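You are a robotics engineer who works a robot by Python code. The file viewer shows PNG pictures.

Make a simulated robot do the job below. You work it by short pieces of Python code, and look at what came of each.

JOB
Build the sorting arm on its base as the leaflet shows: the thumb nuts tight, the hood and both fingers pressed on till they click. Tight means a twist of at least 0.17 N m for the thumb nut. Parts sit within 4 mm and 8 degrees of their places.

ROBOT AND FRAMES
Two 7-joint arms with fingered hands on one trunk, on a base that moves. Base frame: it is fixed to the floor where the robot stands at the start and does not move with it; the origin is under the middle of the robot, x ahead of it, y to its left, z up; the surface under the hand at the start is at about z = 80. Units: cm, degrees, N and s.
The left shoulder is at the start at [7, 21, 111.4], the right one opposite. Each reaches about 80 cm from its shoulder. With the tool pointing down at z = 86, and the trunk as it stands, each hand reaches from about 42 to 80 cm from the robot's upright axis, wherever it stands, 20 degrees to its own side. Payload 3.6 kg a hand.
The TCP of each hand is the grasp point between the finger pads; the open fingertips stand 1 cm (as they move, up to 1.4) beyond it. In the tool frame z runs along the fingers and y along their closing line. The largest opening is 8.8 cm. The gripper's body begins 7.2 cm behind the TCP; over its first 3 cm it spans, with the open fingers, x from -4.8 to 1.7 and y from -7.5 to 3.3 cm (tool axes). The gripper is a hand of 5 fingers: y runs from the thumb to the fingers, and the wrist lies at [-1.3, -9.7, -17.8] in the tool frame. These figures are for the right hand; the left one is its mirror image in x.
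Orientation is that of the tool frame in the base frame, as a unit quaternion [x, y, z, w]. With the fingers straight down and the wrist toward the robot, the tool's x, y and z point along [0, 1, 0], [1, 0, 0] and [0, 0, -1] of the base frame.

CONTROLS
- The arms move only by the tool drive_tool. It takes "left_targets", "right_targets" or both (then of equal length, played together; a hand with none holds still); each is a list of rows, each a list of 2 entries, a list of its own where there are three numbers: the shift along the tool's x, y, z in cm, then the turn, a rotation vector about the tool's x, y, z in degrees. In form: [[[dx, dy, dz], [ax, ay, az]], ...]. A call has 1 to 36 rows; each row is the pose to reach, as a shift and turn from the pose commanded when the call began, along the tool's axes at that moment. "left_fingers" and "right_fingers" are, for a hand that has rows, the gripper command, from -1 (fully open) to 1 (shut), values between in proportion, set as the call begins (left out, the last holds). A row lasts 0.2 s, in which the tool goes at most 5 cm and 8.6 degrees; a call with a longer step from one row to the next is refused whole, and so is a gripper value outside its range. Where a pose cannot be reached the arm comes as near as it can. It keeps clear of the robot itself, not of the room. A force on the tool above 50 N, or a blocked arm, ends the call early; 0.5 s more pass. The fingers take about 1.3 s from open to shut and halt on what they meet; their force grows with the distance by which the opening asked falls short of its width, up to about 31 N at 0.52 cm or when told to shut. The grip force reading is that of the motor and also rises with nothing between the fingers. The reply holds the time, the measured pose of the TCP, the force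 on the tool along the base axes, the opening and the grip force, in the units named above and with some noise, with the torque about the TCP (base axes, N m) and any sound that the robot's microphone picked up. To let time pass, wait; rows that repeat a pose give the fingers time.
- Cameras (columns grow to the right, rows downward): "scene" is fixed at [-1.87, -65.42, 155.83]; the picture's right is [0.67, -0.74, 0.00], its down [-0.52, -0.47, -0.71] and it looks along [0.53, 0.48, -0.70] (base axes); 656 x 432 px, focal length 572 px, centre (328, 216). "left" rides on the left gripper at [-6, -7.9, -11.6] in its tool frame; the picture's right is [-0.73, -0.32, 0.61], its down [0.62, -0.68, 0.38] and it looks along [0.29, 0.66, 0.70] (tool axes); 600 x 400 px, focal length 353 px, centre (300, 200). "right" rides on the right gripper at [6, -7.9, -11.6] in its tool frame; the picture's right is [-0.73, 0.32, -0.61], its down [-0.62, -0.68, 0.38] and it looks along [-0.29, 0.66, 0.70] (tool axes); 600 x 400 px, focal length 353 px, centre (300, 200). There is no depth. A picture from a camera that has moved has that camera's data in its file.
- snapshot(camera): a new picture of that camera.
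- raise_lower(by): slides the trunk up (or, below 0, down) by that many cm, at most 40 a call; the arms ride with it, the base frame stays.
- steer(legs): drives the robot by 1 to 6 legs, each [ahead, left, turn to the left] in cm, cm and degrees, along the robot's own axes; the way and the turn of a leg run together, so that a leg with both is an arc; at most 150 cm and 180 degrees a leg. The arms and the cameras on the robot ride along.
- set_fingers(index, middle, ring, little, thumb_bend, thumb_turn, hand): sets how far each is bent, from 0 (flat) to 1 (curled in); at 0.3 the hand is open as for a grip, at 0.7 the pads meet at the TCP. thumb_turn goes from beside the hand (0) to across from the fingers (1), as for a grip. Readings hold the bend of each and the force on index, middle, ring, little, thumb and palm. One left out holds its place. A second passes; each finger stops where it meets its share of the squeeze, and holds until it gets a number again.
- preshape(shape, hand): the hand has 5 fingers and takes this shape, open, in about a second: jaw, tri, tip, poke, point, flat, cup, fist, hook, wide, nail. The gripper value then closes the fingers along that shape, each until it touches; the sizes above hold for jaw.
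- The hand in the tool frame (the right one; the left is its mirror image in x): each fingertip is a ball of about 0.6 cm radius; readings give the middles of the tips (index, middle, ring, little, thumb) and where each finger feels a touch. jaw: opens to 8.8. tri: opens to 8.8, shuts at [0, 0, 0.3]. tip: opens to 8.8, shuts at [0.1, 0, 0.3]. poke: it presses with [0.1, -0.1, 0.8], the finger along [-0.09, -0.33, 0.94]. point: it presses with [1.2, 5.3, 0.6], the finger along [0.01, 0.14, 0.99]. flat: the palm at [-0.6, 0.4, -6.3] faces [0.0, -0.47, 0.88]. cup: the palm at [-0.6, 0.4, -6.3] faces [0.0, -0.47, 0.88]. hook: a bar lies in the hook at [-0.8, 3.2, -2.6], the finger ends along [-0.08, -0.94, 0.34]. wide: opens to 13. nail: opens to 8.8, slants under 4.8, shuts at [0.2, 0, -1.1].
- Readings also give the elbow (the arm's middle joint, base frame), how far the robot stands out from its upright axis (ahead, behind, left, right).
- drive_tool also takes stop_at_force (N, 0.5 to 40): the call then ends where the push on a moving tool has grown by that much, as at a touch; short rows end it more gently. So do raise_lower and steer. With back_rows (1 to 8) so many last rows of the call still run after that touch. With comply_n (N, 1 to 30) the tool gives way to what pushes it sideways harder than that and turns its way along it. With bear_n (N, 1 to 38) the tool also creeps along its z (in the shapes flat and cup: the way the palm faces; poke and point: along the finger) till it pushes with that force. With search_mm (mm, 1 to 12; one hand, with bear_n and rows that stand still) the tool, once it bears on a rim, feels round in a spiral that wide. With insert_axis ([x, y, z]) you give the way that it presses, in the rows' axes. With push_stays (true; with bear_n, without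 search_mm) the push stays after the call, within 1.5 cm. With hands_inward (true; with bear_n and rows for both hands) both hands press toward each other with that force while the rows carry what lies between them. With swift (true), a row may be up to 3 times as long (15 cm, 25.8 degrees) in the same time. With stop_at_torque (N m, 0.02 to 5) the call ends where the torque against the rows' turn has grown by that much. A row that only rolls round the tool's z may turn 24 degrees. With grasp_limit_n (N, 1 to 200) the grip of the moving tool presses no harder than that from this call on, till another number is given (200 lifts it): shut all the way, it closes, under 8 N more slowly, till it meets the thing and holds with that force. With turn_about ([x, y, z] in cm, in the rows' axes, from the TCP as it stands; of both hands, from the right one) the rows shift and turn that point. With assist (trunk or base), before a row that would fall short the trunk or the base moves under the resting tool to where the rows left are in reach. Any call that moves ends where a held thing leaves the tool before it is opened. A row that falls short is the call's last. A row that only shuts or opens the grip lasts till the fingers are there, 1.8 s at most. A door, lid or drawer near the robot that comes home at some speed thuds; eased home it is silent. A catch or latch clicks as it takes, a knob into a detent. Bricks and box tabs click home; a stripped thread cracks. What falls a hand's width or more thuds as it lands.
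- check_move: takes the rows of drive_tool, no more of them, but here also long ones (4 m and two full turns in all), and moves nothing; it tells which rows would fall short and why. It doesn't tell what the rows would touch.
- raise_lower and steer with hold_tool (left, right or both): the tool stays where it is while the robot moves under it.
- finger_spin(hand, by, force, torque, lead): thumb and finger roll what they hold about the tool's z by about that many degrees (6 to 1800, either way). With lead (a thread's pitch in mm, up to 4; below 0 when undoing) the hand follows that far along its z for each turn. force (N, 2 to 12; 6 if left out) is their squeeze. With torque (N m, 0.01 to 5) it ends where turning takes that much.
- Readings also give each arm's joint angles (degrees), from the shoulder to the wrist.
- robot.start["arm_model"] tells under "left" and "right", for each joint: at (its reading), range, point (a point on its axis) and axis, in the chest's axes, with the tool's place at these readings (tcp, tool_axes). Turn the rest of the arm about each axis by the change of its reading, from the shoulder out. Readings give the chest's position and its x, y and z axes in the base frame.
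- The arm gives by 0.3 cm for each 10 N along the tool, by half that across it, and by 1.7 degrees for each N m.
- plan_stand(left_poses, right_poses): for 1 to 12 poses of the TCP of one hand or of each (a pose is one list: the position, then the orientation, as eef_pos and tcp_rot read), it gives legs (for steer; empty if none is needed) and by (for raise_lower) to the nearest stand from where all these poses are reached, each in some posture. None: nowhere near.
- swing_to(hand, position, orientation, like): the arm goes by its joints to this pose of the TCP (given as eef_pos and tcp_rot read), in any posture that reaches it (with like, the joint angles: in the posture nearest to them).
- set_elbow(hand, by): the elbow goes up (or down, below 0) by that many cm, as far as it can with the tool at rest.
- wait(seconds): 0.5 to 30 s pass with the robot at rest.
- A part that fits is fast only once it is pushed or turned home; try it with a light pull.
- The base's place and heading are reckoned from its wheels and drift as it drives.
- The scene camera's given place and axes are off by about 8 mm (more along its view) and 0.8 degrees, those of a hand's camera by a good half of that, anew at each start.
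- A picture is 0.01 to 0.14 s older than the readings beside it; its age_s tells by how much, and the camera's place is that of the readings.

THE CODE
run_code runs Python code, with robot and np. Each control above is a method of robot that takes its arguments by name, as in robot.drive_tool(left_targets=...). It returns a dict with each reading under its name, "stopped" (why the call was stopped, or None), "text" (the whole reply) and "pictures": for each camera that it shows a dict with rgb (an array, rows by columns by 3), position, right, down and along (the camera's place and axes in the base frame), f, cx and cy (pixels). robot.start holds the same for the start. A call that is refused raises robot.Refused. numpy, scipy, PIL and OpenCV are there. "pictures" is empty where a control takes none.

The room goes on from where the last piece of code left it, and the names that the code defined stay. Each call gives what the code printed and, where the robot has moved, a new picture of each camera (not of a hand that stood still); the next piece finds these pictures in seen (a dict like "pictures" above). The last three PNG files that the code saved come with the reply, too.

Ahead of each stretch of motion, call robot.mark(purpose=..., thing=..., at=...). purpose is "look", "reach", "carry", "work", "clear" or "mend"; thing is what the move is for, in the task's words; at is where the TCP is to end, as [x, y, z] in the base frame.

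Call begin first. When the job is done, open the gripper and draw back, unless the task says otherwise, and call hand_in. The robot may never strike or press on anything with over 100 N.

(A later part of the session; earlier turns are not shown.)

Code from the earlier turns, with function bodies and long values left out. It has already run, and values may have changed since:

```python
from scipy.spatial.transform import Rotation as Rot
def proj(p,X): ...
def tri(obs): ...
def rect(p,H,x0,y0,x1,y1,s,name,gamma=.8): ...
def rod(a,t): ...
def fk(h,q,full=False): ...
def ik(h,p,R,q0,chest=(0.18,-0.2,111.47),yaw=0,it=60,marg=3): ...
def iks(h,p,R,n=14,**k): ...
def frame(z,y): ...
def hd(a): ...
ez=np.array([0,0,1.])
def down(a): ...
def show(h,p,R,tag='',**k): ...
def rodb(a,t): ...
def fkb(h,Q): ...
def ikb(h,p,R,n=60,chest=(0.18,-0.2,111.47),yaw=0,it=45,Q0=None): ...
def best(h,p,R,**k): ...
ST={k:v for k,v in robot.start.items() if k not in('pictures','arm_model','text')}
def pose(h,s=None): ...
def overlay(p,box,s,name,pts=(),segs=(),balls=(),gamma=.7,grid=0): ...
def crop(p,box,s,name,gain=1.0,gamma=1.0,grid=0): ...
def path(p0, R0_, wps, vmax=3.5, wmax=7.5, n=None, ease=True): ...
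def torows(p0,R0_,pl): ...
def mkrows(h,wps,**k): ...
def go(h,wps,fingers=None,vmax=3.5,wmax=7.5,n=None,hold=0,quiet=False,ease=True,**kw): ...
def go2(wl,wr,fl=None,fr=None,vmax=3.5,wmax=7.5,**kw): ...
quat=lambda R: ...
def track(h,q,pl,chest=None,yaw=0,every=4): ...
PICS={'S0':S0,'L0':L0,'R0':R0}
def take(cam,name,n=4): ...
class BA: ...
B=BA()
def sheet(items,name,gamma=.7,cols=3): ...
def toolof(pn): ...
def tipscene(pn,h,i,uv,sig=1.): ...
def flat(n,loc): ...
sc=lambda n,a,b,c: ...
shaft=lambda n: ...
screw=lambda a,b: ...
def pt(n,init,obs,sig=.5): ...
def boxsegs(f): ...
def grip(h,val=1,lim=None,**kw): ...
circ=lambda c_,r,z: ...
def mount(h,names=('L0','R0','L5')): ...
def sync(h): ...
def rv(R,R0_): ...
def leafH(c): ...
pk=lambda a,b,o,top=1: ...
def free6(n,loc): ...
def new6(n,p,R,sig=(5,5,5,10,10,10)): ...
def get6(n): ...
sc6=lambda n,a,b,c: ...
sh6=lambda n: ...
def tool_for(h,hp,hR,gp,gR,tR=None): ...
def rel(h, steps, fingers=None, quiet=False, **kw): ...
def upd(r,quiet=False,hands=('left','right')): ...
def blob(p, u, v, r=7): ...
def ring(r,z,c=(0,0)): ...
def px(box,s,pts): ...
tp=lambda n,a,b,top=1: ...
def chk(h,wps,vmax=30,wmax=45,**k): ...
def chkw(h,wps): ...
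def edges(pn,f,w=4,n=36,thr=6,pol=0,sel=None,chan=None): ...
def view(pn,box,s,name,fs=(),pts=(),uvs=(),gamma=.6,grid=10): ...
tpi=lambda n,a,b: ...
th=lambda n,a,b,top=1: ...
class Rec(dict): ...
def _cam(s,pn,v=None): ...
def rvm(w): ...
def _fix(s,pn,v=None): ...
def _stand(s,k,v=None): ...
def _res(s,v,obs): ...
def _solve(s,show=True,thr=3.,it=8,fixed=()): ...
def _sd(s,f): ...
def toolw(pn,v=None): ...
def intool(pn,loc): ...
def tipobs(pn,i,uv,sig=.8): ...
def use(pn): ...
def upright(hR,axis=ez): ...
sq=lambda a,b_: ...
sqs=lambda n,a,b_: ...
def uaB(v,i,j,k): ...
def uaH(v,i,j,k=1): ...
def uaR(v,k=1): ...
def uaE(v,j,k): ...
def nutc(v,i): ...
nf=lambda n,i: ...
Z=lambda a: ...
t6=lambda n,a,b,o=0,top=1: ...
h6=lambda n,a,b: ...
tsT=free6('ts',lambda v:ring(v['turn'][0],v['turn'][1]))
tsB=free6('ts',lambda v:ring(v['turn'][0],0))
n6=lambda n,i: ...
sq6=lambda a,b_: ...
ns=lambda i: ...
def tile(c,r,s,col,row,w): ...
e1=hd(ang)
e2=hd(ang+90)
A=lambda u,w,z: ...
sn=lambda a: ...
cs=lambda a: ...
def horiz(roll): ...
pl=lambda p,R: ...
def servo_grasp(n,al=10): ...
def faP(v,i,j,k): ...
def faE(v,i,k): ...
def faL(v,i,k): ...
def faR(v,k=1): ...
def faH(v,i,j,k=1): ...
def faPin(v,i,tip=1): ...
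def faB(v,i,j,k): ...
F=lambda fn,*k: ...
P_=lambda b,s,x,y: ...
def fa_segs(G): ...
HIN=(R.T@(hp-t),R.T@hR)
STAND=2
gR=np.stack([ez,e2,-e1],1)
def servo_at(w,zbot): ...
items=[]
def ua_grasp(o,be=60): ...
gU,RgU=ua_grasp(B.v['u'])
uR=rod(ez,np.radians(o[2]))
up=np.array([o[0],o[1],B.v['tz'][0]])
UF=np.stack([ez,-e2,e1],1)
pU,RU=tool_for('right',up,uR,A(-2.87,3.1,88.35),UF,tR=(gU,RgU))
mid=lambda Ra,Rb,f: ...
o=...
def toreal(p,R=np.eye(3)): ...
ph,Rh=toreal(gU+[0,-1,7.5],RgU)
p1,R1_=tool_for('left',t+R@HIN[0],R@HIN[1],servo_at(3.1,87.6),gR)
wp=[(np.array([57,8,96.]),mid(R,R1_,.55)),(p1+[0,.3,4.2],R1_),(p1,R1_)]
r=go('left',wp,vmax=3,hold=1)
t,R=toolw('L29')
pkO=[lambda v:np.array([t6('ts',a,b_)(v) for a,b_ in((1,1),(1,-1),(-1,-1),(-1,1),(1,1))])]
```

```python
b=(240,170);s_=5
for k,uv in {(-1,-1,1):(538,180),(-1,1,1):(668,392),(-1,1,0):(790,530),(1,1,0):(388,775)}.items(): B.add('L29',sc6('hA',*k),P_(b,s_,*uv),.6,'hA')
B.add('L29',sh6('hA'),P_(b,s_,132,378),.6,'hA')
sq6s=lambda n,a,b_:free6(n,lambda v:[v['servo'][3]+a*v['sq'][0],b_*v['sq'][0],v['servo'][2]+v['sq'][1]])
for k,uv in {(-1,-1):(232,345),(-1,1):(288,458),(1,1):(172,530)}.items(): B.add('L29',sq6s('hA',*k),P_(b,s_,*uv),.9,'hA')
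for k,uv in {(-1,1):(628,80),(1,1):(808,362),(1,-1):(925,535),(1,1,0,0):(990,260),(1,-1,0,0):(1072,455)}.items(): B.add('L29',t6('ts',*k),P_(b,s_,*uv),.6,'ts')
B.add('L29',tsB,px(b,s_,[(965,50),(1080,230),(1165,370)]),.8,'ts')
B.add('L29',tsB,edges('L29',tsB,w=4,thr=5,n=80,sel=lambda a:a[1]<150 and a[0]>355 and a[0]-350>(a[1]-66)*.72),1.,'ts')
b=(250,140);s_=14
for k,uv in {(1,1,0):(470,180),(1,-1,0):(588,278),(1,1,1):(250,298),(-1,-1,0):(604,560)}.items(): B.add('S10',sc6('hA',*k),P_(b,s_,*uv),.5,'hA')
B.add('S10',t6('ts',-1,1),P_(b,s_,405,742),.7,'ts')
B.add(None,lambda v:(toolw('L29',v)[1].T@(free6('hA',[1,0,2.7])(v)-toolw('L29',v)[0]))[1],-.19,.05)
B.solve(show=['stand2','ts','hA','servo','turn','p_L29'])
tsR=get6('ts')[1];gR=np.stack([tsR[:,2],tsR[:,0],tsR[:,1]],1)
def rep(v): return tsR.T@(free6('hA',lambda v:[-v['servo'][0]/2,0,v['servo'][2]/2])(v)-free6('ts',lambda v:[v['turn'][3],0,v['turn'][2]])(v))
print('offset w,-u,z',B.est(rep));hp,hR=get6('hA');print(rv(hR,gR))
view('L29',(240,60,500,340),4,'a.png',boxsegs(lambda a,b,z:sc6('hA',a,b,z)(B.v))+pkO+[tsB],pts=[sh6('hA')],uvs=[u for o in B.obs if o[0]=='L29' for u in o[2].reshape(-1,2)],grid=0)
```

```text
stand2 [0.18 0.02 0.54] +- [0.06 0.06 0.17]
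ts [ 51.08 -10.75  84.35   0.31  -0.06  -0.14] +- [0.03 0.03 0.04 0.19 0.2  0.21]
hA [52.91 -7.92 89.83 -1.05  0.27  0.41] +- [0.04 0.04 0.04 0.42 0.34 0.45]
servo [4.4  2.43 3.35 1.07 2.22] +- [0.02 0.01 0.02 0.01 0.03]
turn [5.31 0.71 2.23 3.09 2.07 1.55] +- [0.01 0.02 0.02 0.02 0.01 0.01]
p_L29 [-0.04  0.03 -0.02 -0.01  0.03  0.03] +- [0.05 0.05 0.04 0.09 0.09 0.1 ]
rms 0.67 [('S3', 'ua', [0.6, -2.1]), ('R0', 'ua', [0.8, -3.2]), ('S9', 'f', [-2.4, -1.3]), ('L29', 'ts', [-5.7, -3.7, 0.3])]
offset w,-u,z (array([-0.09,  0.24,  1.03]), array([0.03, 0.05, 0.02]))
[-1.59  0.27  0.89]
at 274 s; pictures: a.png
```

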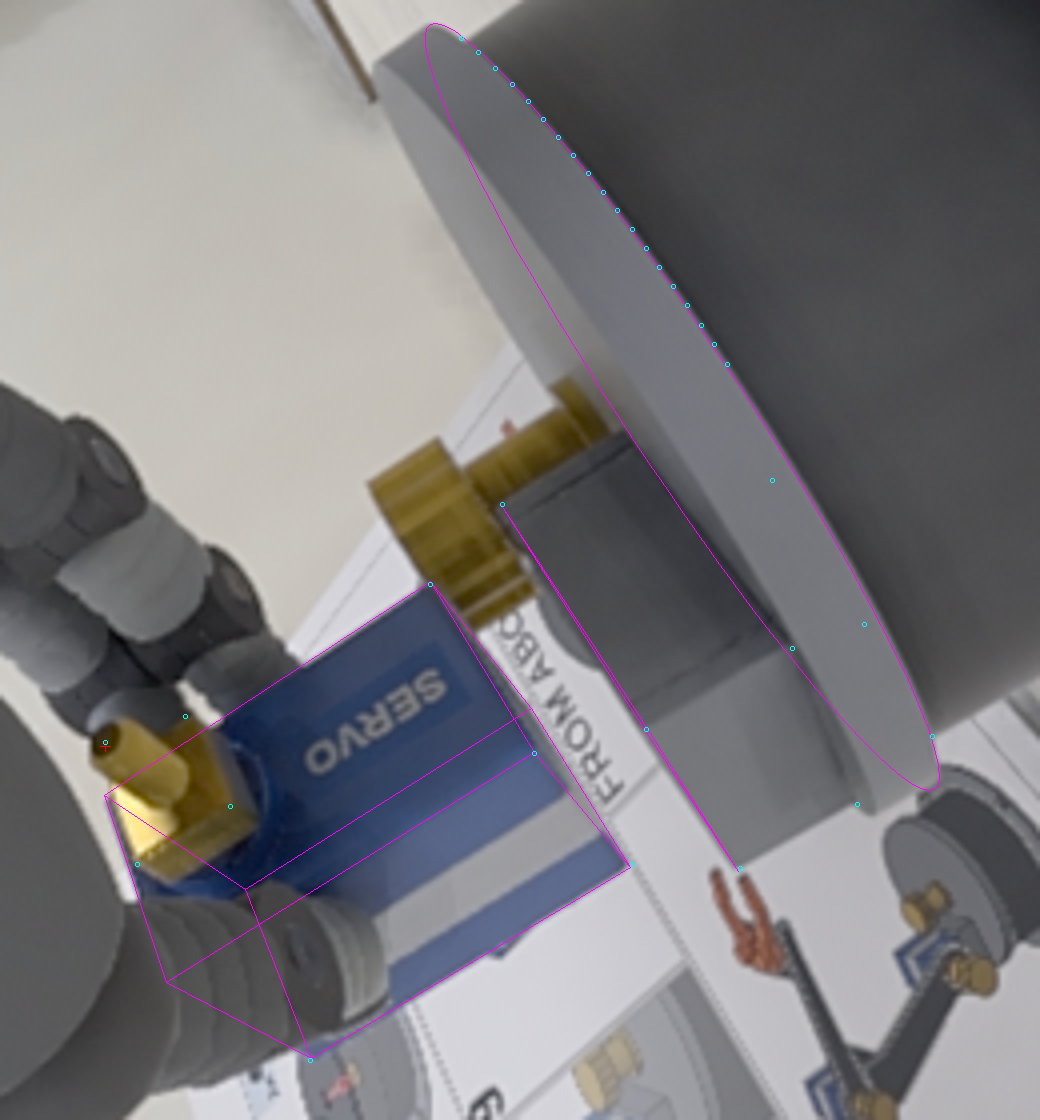

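```python
B.obs=[o for o in B.obs if not(o[0]=='L29' and o[4]=='ts' and o[2].shape==(3,2))]
B.solve(show=['ts','hA'])
tsP,tsR=get6('ts');gR=np.stack([tsR[:,2],tsR[:,0],tsR[:,1]],1);print(B.est(rep))
t,R=use('L29');hp,hR=get6('hA');HIN=(R.T@(hp-t),R.T@hR)
def servo_goal(zb): return tsP+tsR@[B.v['turn'][3],-B.v['servo'][2]/2,B.v['turn'][2]+zb+B.v['servo'][0]/2]
p1,R1_=tool_for('left',hp,hR,servo_goal(.3),gR)
go('left',[(p1,R1_)],n=3,hold=1)
L30=take('left','L30',4);t,R=toolw('L30');print(t-p1,rv(R,R1_))
new6('hA2',t+R@HIN[0],R@HIN[1],(.2,.2,.2,.3,.3,.3))
view('L30',(320,160,470,300),8,'a.png',boxsegs(lambda a,b,z:sc6('hA2',a,b,z)(B.v))+pkO)
```

```text
ts [ 51.07 -10.75  84.34   0.15   0.04  -0.16] +- [0.03 0.03 0.04 0.19 0.21 0.21]
hA [52.91 -7.92 89.84 -1.02  0.26  0.4 ] +- [0.04 0.04 0.04 0.42 0.34 0.45]
rms 0.62 [('S3', 'ua', [0.6, -2.1]), ('R0', 'ua', [0.8, -3.2]), ('S9', 'f', [-2.4, -1.3])]
(array([-0.1 ,  0.24,  1.03]), array([0.03, 0.05, 0.02]))
t 277.4 [] 
  left [50.27, -7.77, 90.01] F [0.7, -0.1, -1.4] T [0.01, -0.02, 0.03] w 1.43 ff [10.5, 13.6, 0.0, 0.0, 24.1, 0.0] q [33, 28, -98, 110, -59, -45, 12]
[0.05 0.11 0.09] [-0.05  0.04 -0.13]
at 278 s; pictures: scene, left, a.png
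```

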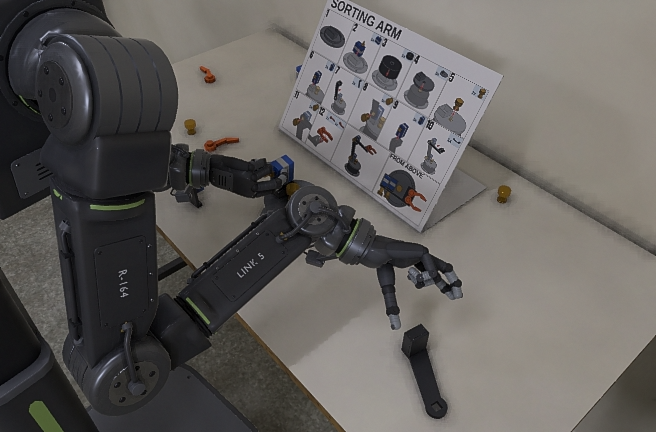

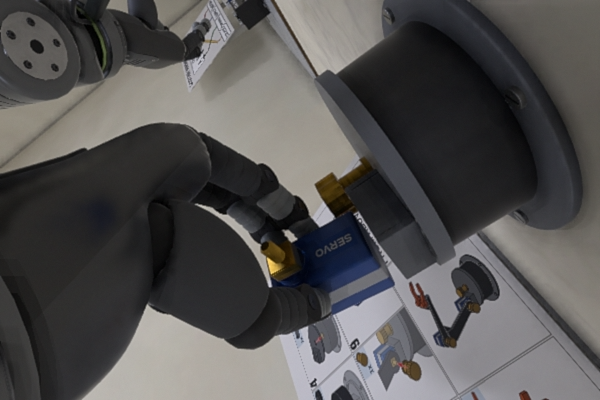

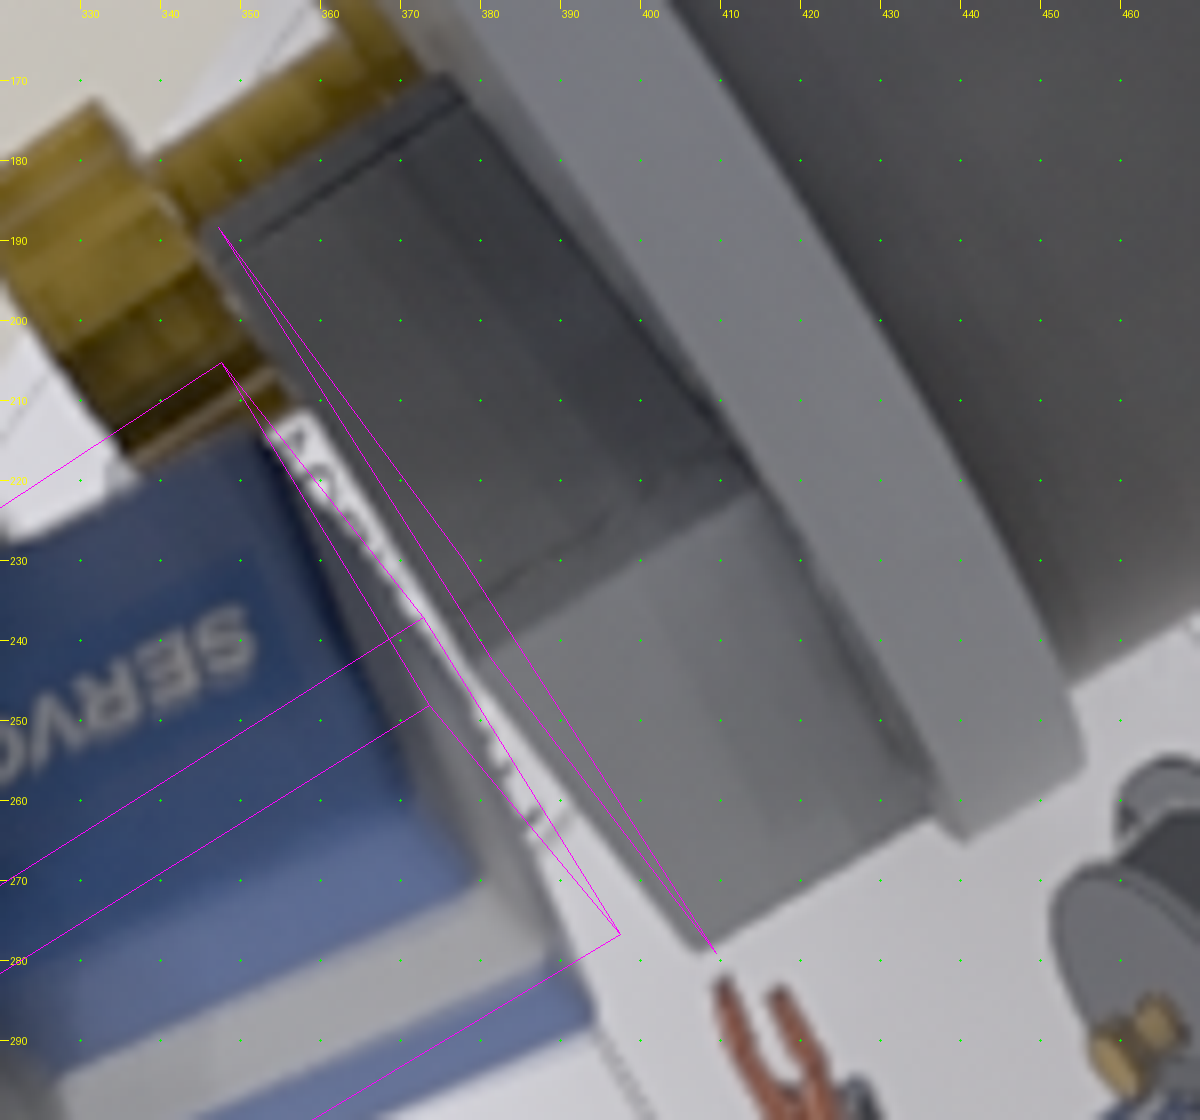

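```python
print(ST['left_fingertips'],ST['left_touch'],ST['left_bend'])
S11=take('scene','S11',6)
crop(L30,(240,190,420,340),7,'a.png',gamma=.6,grid=10);crop(S11,(255,145,305,205),16,'b.png',gamma=.6,grid=10)
```

```text
[[-0.99, 1.21, 0.38], [0.75, 1.52, 0.3], [2.13, -0.44, -5.47], [3.04, -0.35, -5.94], [0.26, -1.7, 0.24]] [[-0.96, 0.92, 0.41], [0.78, 1.22, 0.28], None, None, [0.33, -1.4, 0.14]] [0.63, 0.62, 1.0, 1.0, 0.6, 1.0]
at 280 s; pictures: a.png, b.png
```

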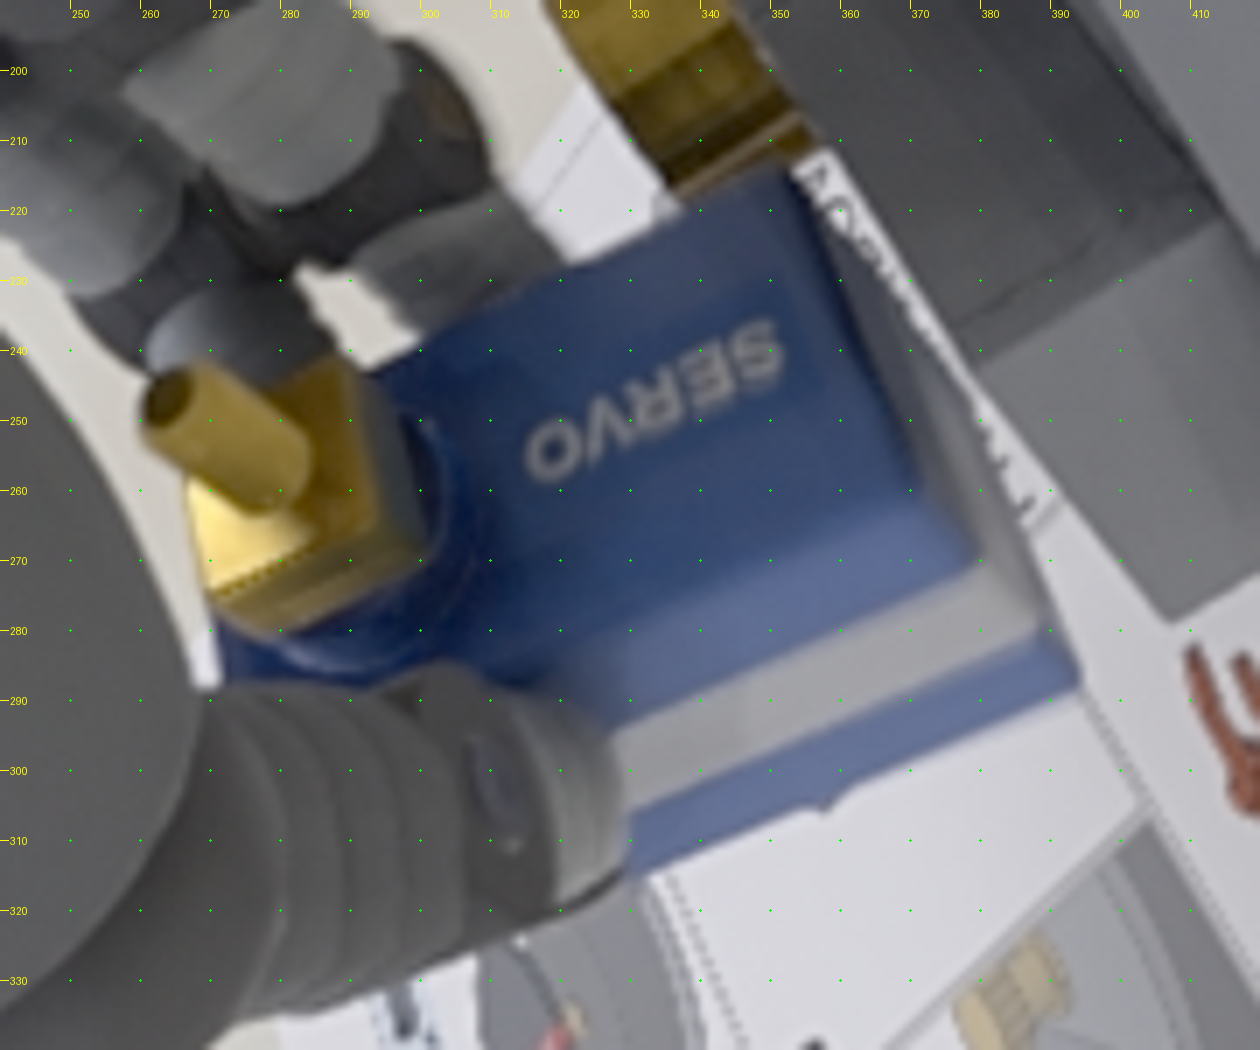

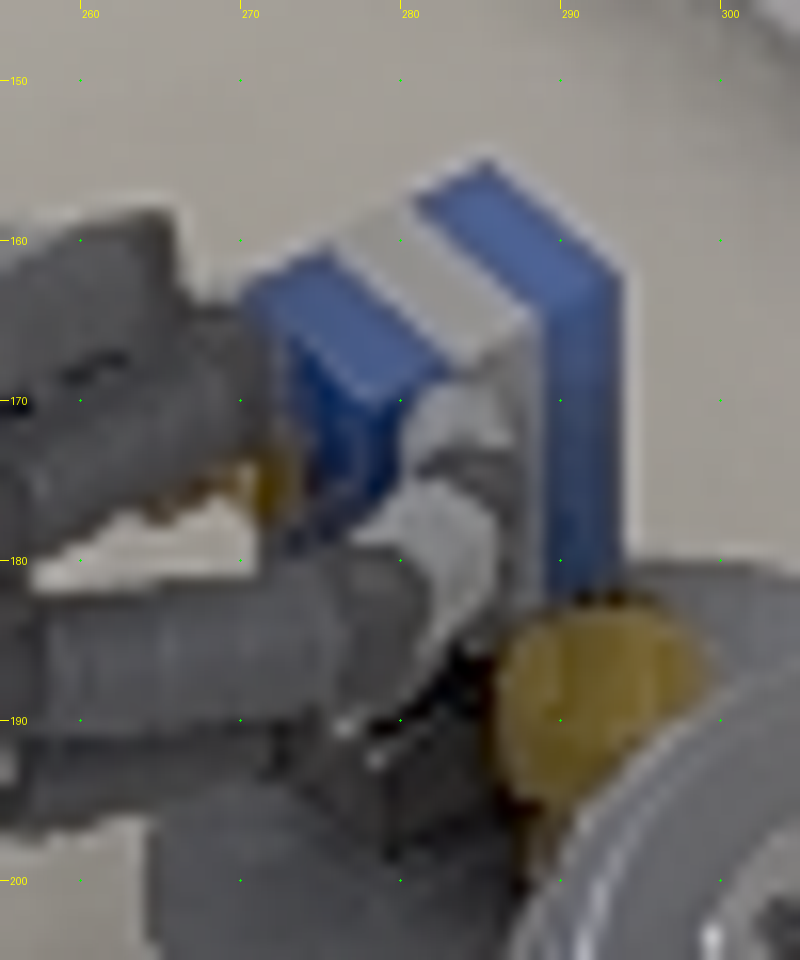

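```python
L31=take('left','L31',3)
print(np.abs(L31['rgb']-L30['rgb'])[200:320,250:400].mean(),toolof('L31')[0]-toolof('L30')[0])
crop(L31,(240,190,420,340),7,'a.png',gamma=.6,grid=10)
```

```text
12.879648148148148 [-0.01 -0.   -0.  ]
at 282 s; pictures: a.png
```

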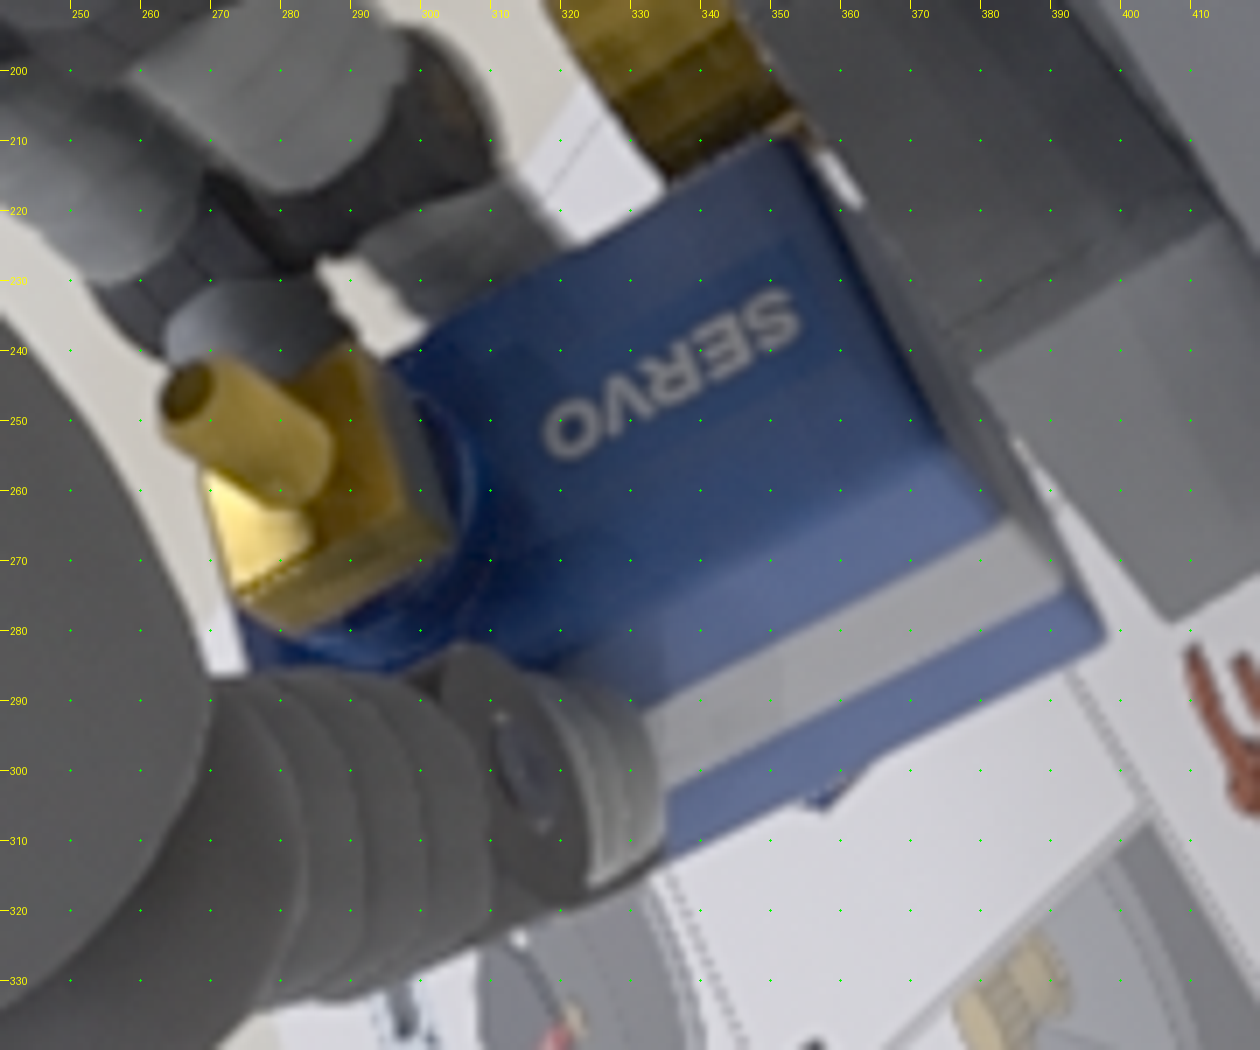

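```python
r=upd(robot.drive_tool(left_targets=[[[0,0,0],[0,0,0]]]*4,grasp_limit_n=14),hands=('left',));print(r['left_fingertips'],r['left_touch'],r['left_gripper_force'])
ps=[robot.snapshot(camera='left')['pictures']['left']['rgb'].astype(float) for i in range(5)]
print([np.abs(p-ps[0])[200:320,250:400].mean().round(1) for p in ps])
L32=take('left','L32',3);S12=take('scene','S12',4)
crop(L32,(240,160,450,340),6,'a.png',gamma=.6,grid=10);crop(S12,(255,145,305,205),16,'b.png',gamma=.6,grid=10)
```

```text
t 285.5 [] 
  left [50.27, -7.77, 90.01] F [-0.18, 0.2, -0.68] T [0.02, 0.02, -0.01] w 1.67 ff [8.5, 6.3, 0.0, 0.0, 14.8, 0.1] q [33, 28, -98, 110, -59, -45, 12]
[[-0.83, 1.38, 0.35], [0.79, 1.4, 0.29], [2.13, -0.44, -5.47], [3.04, -0.35, -5.94], [-0.11, -1.81, 0.18]] [[-0.84, 1.17, 0.39], [0.8, 1.05, 0.32], None, None, [-0.14, -1.43, 0.16]] 13.8
[np.float64(0.0), np.float64(5.8), np.float64(4.3), np.float64(5.0), np.float64(3.1)]
at 287 s; pictures: scene, a.png, b.png
```

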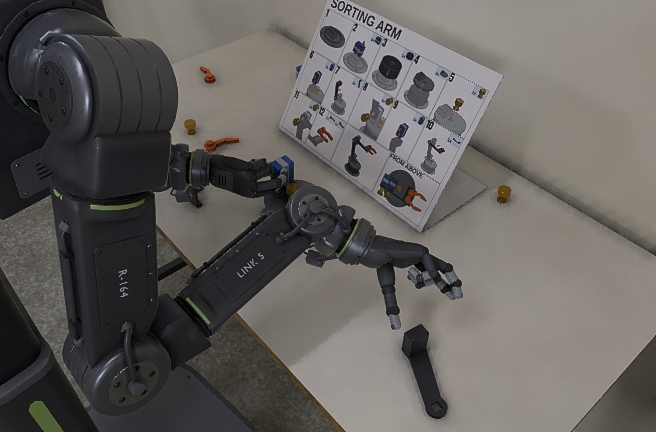

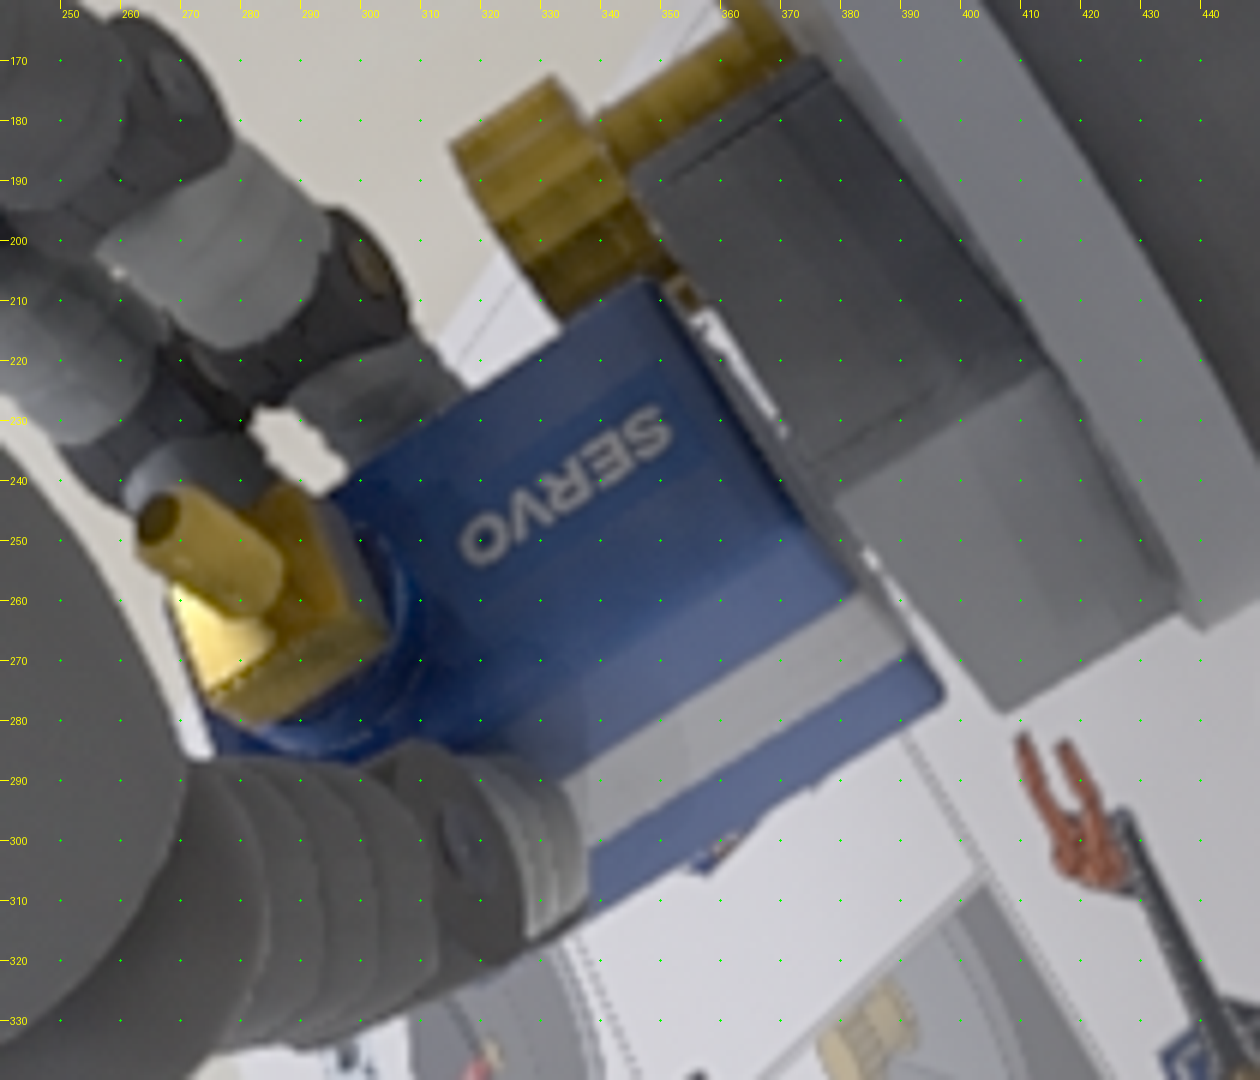

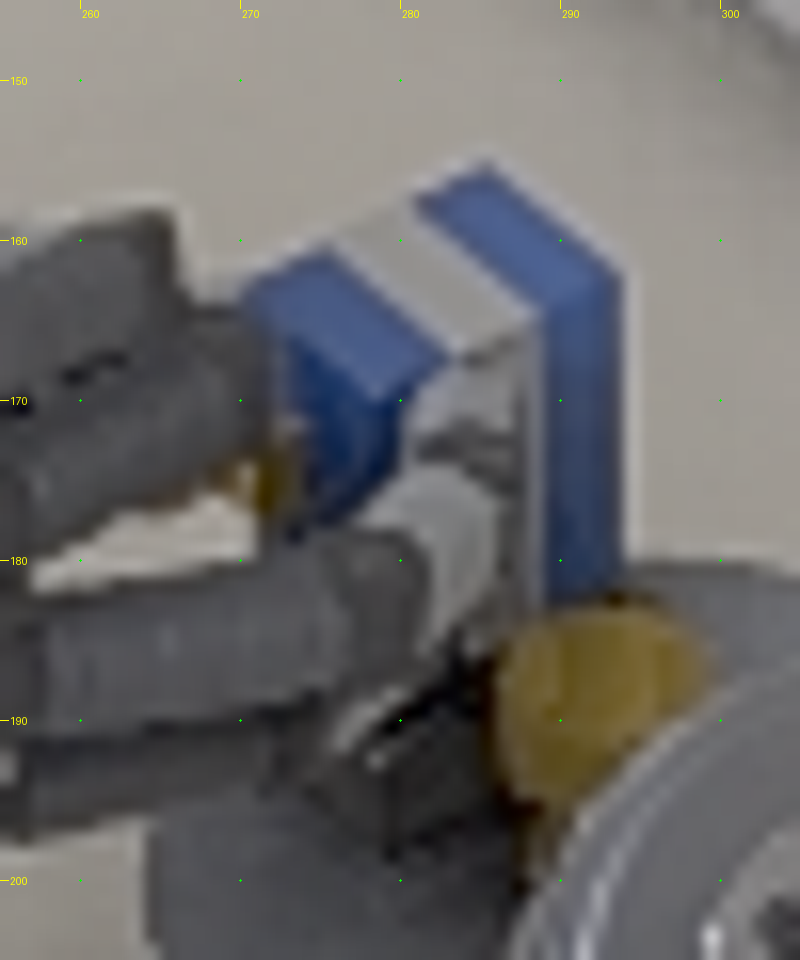

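```python
b=(240,160);s_=6
t,R=toolw('L32');new6('hA2',t+R@HIN[0],R@HIN[1],(.2,.2,.2,1.5,1.5,1.5))
for k,uv in {(-1,-1,1):(650,270),(-1,1,1):(805,520),(-1,1,0):(948,700)}.items(): B.add('L32',sc6('hA2',*k),P_(b,s_,*uv),.6,'hA')
B.add('L32',sh6('hA2'),P_(b,s_,158,518),.6,'hA')
for k,uv in {(-1,1):(630,172),(1,1):(828,497),(1,-1):(1003,716),(1,1,0,0):(1048,368),(1,-1,0,0):(1185,615)}.items(): B.add('L32',t6('ts',*k),P_(b,s_,*uv),.6,'ts')
b=(255,145);s_=16
for k,uv in {(1,1,0):(486,155),(1,-1,0):(625,275),(1,1,1):(236,293)}.items(): B.add('S12',sc6('hA2',*k),P_(b,s_,*uv),.5,'hA')
B.solve(show=['hA2','p_L32'],it=4)
def rep(v): return tsR.T@(free6('hA2',lambda v:[-v['servo'][0]/2,0,v['servo'][2]/2])(v)-free6('ts',lambda v:[v['turn'][3],0,v['turn'][2]])(v))
off,sd=B.est(rep);hp,hR=get6('hA2');print('offset w,-u,z',off,sd,rv(hR,gR))
d=-tsR@[off[0],off[1],0];use('L32')
r=rel('left',[d,d]+[d-ez*z for z in np.arange(.2,2.4,.2)],stop_at_force=5)
L33=take('left','L33',2);print(toolof('L33')[0]-toolof('L32')[0],r['left_touch'])
crop(L33,(240,160,450,340),6,'a.png',gamma=.6,grid=10)
```

```text
hA2 [53.32 -7.86 89.1  -0.2   0.19  0.49] +- [0.05 0.04 0.04 0.56 0.42 0.54]
p_L32 [ 0.04 -0.   -0.05  0.01  0.03  0.01] +- [0.05 0.05 0.04 0.1  0.09 0.09]
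rms 0.62 [('S3', 'ua', [0.6, -2.1]), ('R0', 'ua', [0.8, -3.2]), ('S9', 'f', [-2.4, -1.3])]
offset w,-u,z [ 0.07 -0.16  0.28] [0.04 0.05 0.02] [-0.25  0.24  0.35]
t 290.9 ["stopped in row 7 (left hand): the force on the tool changed by as much as was asked; the commanded pose now lies on the row's line, as far along as the tool got"] 
  left [50.07, -7.9, 89.51] F [-0.8, -0.4, 1.8] T [0.03, -0.01, -0.04] w 1.71 ff [7.2, 6.3, 0.0, 0.0, 13.5, 0.0] q [32, 28, -98, 109, -60, -45, 13]
[-0.1   0.03 -0.5 ] [[-0.77, 1.05, 0.35], [0.89, 1.06, 0.28], None, None, [0.09, -1.39, 0.22]]
at 291 s; pictures: scene, left, a.png
```

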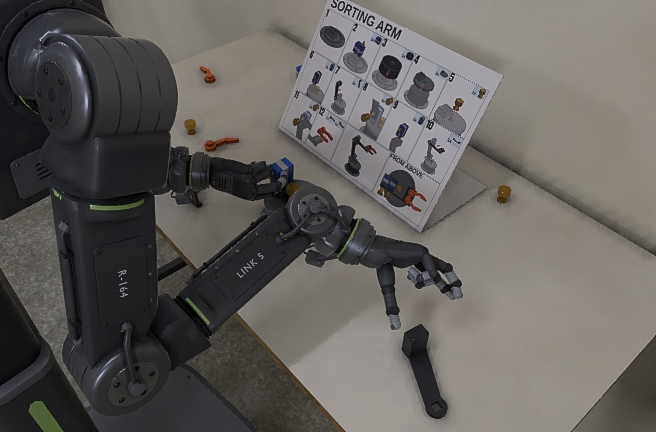

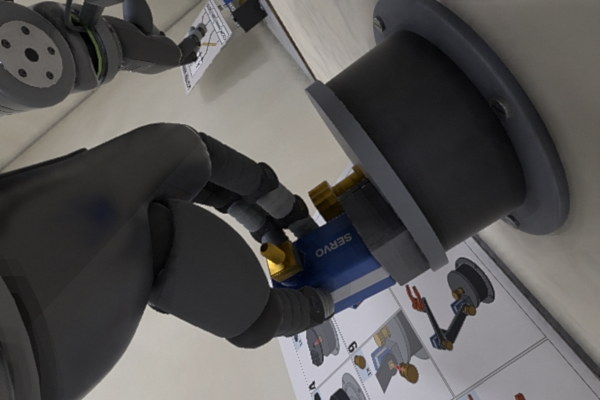

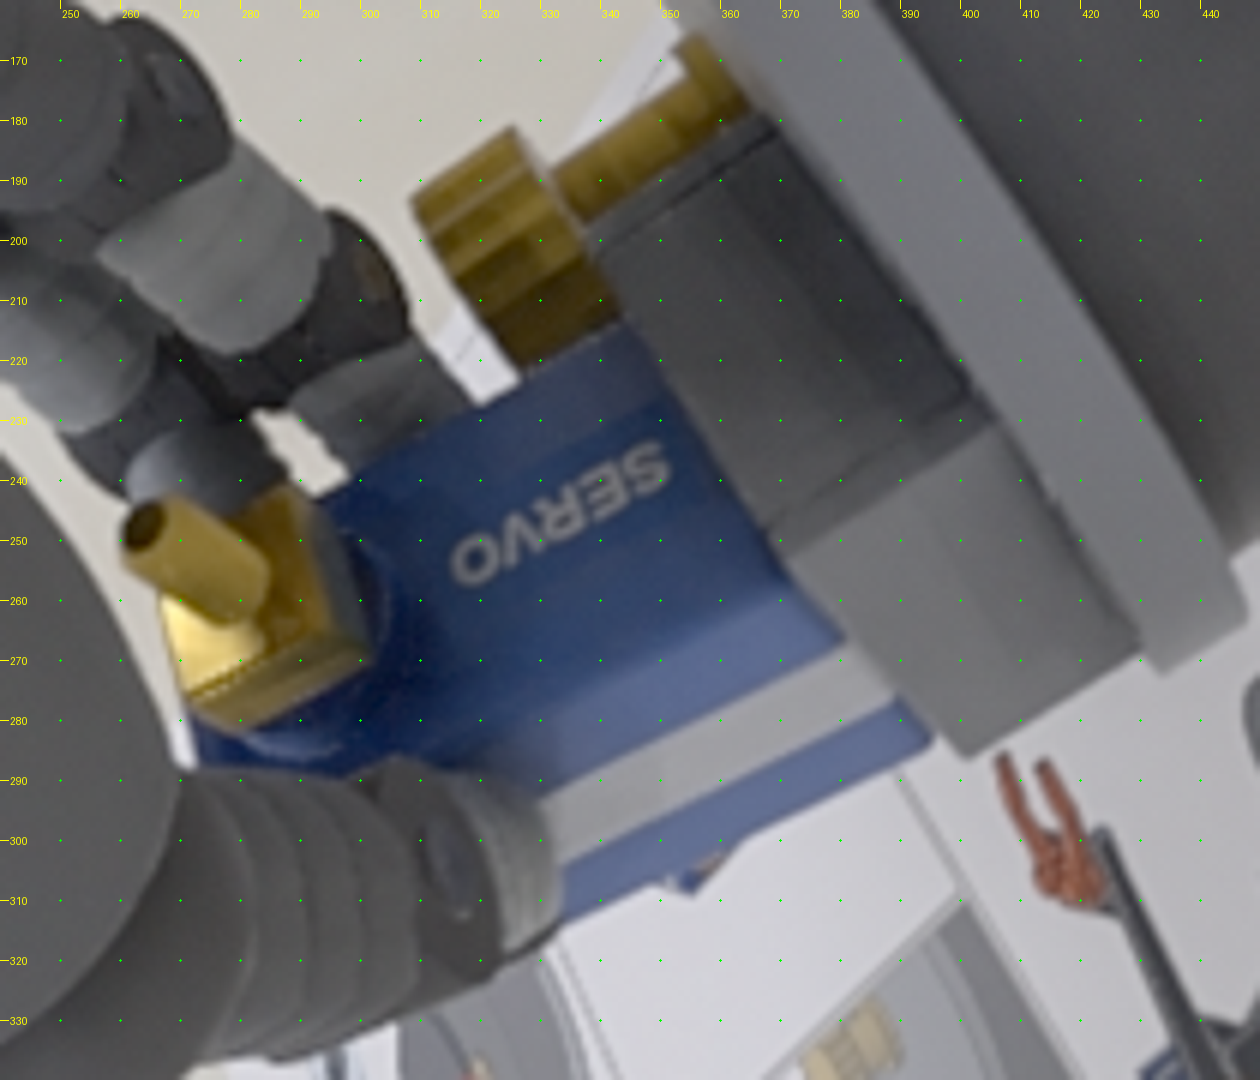

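```python
S13=take('scene','S13',3)
b=(240,160);s_=6
t,R=toolw('L33');new6('hA3',t+R@HIN[0],R@HIN[1],(.2,.2,.2,4,2,2))
ed6=lambda n,k1,k2:(lambda v:np.array([sc6(n,*k1)(v),sc6(n,*k2)(v)]))
B.add('L33',ed6('hA3',(1,-1,1),(-1,-1,1)),px(b,s_,[(340,488),(470,408),(610,327)]),.6,'hA')
B.add('L33',ed6('hA3',(1,1,1),(-1,1,1)),px(b,s_,[(620,678),(785,590)]),1.,'hA')
B.add('L33',ed6('hA3',(1,1,0),(-1,1,0)),px(b,s_,[(580,913),(780,817),(925,747)]),.6,'hA')
B.add('L33',sh6('hA3'),P_(b,s_,143,525),.6,'hA')
for k,uv in {(-1,-1):(292,483),(-1,1):(332,628),(1,1):(185,700)}.items(): B.add('L33',sq6s('hA3',*k),P_(b,s_,*uv),1.2,'hA')
for k,uv in {(-1,1):(577,238),(1,1):(778,555),(1,-1):(968,762),(1,1,0,0):(1000,425),(1,-1,0,0):(1143,652)}.items(): B.add('L33',t6('ts',*k),P_(b,s_,*uv),.6,'ts')
B.add(None,lambda v:(toolw('L33',v)[1].T@(free6('hA3',[1,0,2.7])(v)-toolw('L33',v)[0]))[1],-.17,.05)
B.solve(show=['hA3'],it=4)
def rep(v): return tsR.T@(free6('hA3',lambda v:[-v['servo'][0]/2,0,v['servo'][2]/2])(v)-free6('ts',lambda v:[v['turn'][3],0,v['turn'][2]])(v))
off,sd=B.est(rep);hp,hR=get6('hA3');print('offset w,-u,z',off,sd,rv(hR,gR))
view('S13',(255,145,305,205),14,'b.png',boxsegs(lambda a,b,z:sc6('hA3',a,b,z)(B.v))+pkO,grid=0)
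L34=take('left','L34',2);print(np.abs(L34['rgb']-L33['rgb'])[200:320,250:400].mean())
```

```text
hA3 [53.09 -7.85 88.72  5.48 -0.3  -0.72] +- [0.08 0.06 0.11 0.95 1.12 0.48]
rms 0.64 [('S3', 'ua', [0.6, -2.1]), ('R0', 'ua', [0.8, -3.2]), ('S9', 'f', [-2.4, -1.3])]
offset w,-u,z [ 0.31  0.06 -0.1 ] [0.06 0.09 0.07] [ 5.78 -0.6  -0.77]
6.587
at 296 s; pictures: b.png
```

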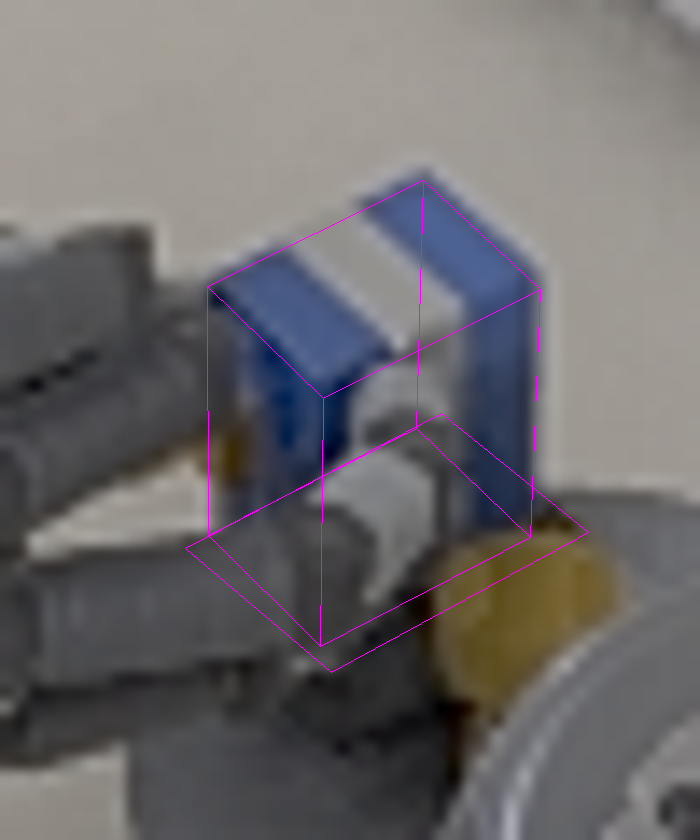

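```python
use('L33');d=-.2*e2+.03*e1;w=-3*e1
r=rel('left',[(d*.5+.1*ez,w*.5),(d+.1*ez,w),(d+.1*ez,w)]+[(d-ez*z,w) for z in np.arange(.1,2.0,.2)],stop_at_force=6)
L35=take('left','L35',2);print(toolof('L35')[0]-toolof('L32')[0],r['left_touch'])
crop(L35,(240,160,450,340),6,'a.png',gamma=.6,grid=10)
```

```text
t 300.9 ["stopped in row 13 (left hand): the force on the tool changed by as much as was asked; the commanded pose now lies on the row's line, as far along as the tool got"] 
  left [50.07, -7.87, 88.13] F [0.4, 2.1, 3.1] T [0.02, 0.0, 0.02] w 1.75 ff [7.3, 5.6, 0.1, 0.0, 14.9, 0.1] q [30, 27, -96, 105, -68, -44, 21]
[-0.25 -0.17 -2.03] [[-0.81, 0.87, 0.29], [0.84, 0.93, 0.3], None, None, [-0.02, -1.47, 0.25]]
at 301 s; pictures: scene, left, a.png
```

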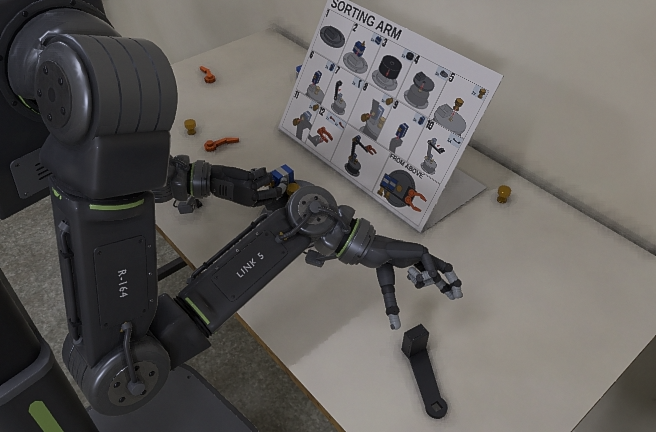

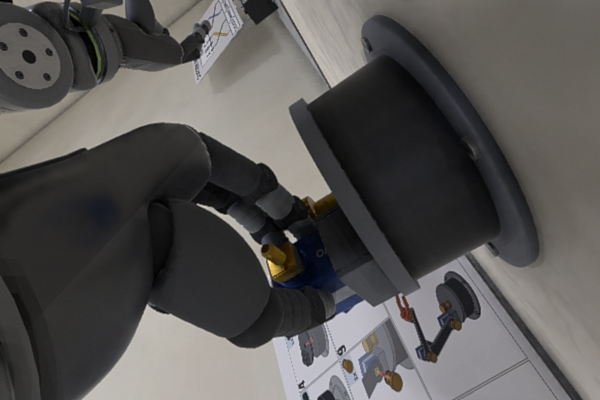

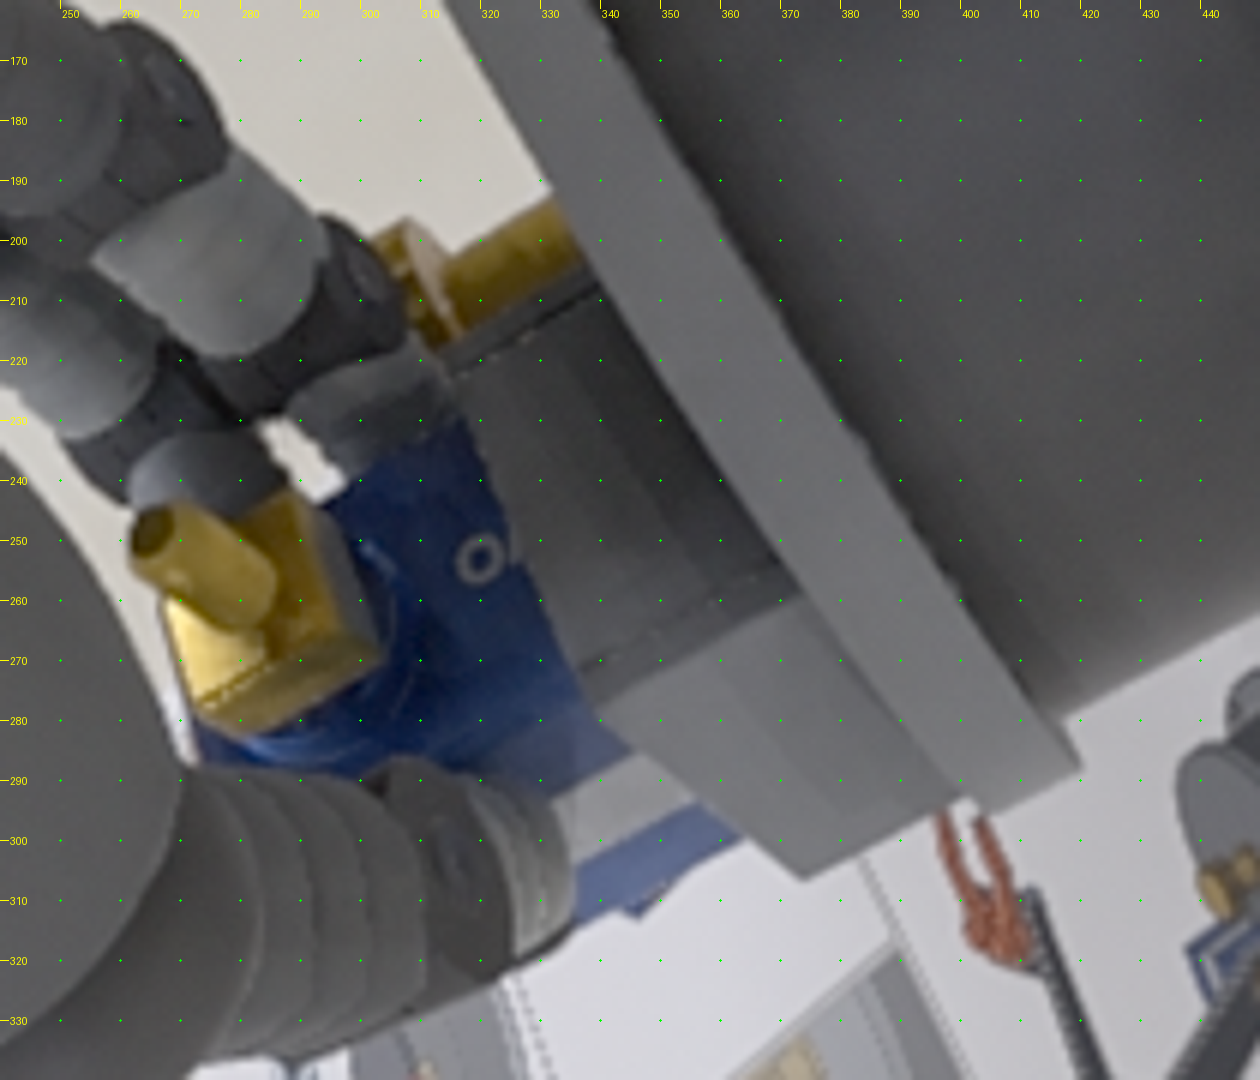

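```python
robot.mark(purpose='clear',thing='second servo',at=A(-7,4,92).tolist())
use('L35')
rel('left',[.3*e2+.15*ez]*2+[.3*e2+.3*ez-.8*e1,.3*e2+.9*ez-2.4*e1,.3*e2+2*ez-4*e1,.3*e2+3*ez-4.8*e1],fingers=.27)
L36=take('left','L36',4);S14=take('scene','S14',5)
new6('sA2',servo_goal(-1.52),gR,(.1,.1,.1,2,2,2))
segs=boxsegs(lambda a,b,z:sc6('sA2',a,b,z)(B.v))+pkO
view('L36',(300,170,480,330),6,'a.png',segs,pts=[sh6('sA2')])
view('S14',(255,150,305,205),14,'b.png',segs,pts=[sh6('sA2')])
def ua_segs(G):
    S_=[G(uaR),G(uaR,0),G(uaE,1,1),G(uaE,-1,1),G(uaE,1,0),G(uaE,-1,0),lambda v:np.array([G(uaH,i,j)(v) for i,j in((1,1),(1,-1),(-1,-1),(-1,1),(1,1))])]
    for i in (0,1): S_.append(lambda v,i=i:np.array([G(uaB,i,j,k)(v) for j,k in((1,0),(1,2),(-1,2),(-1,0),(1,0))]))
    for j in (1,-1):
        for k in (0,2): S_.append(lambda v,j=j,k=k:np.array([G(uaB,i,j,k)(v) for i in(0,1)]))
    return S_
U=lambda fn,*k:flat('u',lambda v:fn(v,*k))
view('R25',(0,120,180,355),5,'c.png',ua_segs(U),gamma=.45)
```

```text
t 303.1 [] 
  left [45.34, -7.07, 91.0] F [0.1, -0.6, 0.2] T [-0.03, 0.02, -0.05] w 3.17 ff [0.1, 0.1, 0.1, 0.1, 0.0, 0.0] q [26, 31, -98, 116, -65, -48, 11]
at 304 s; pictures: scene, left, a.png, b.png, c.png
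```

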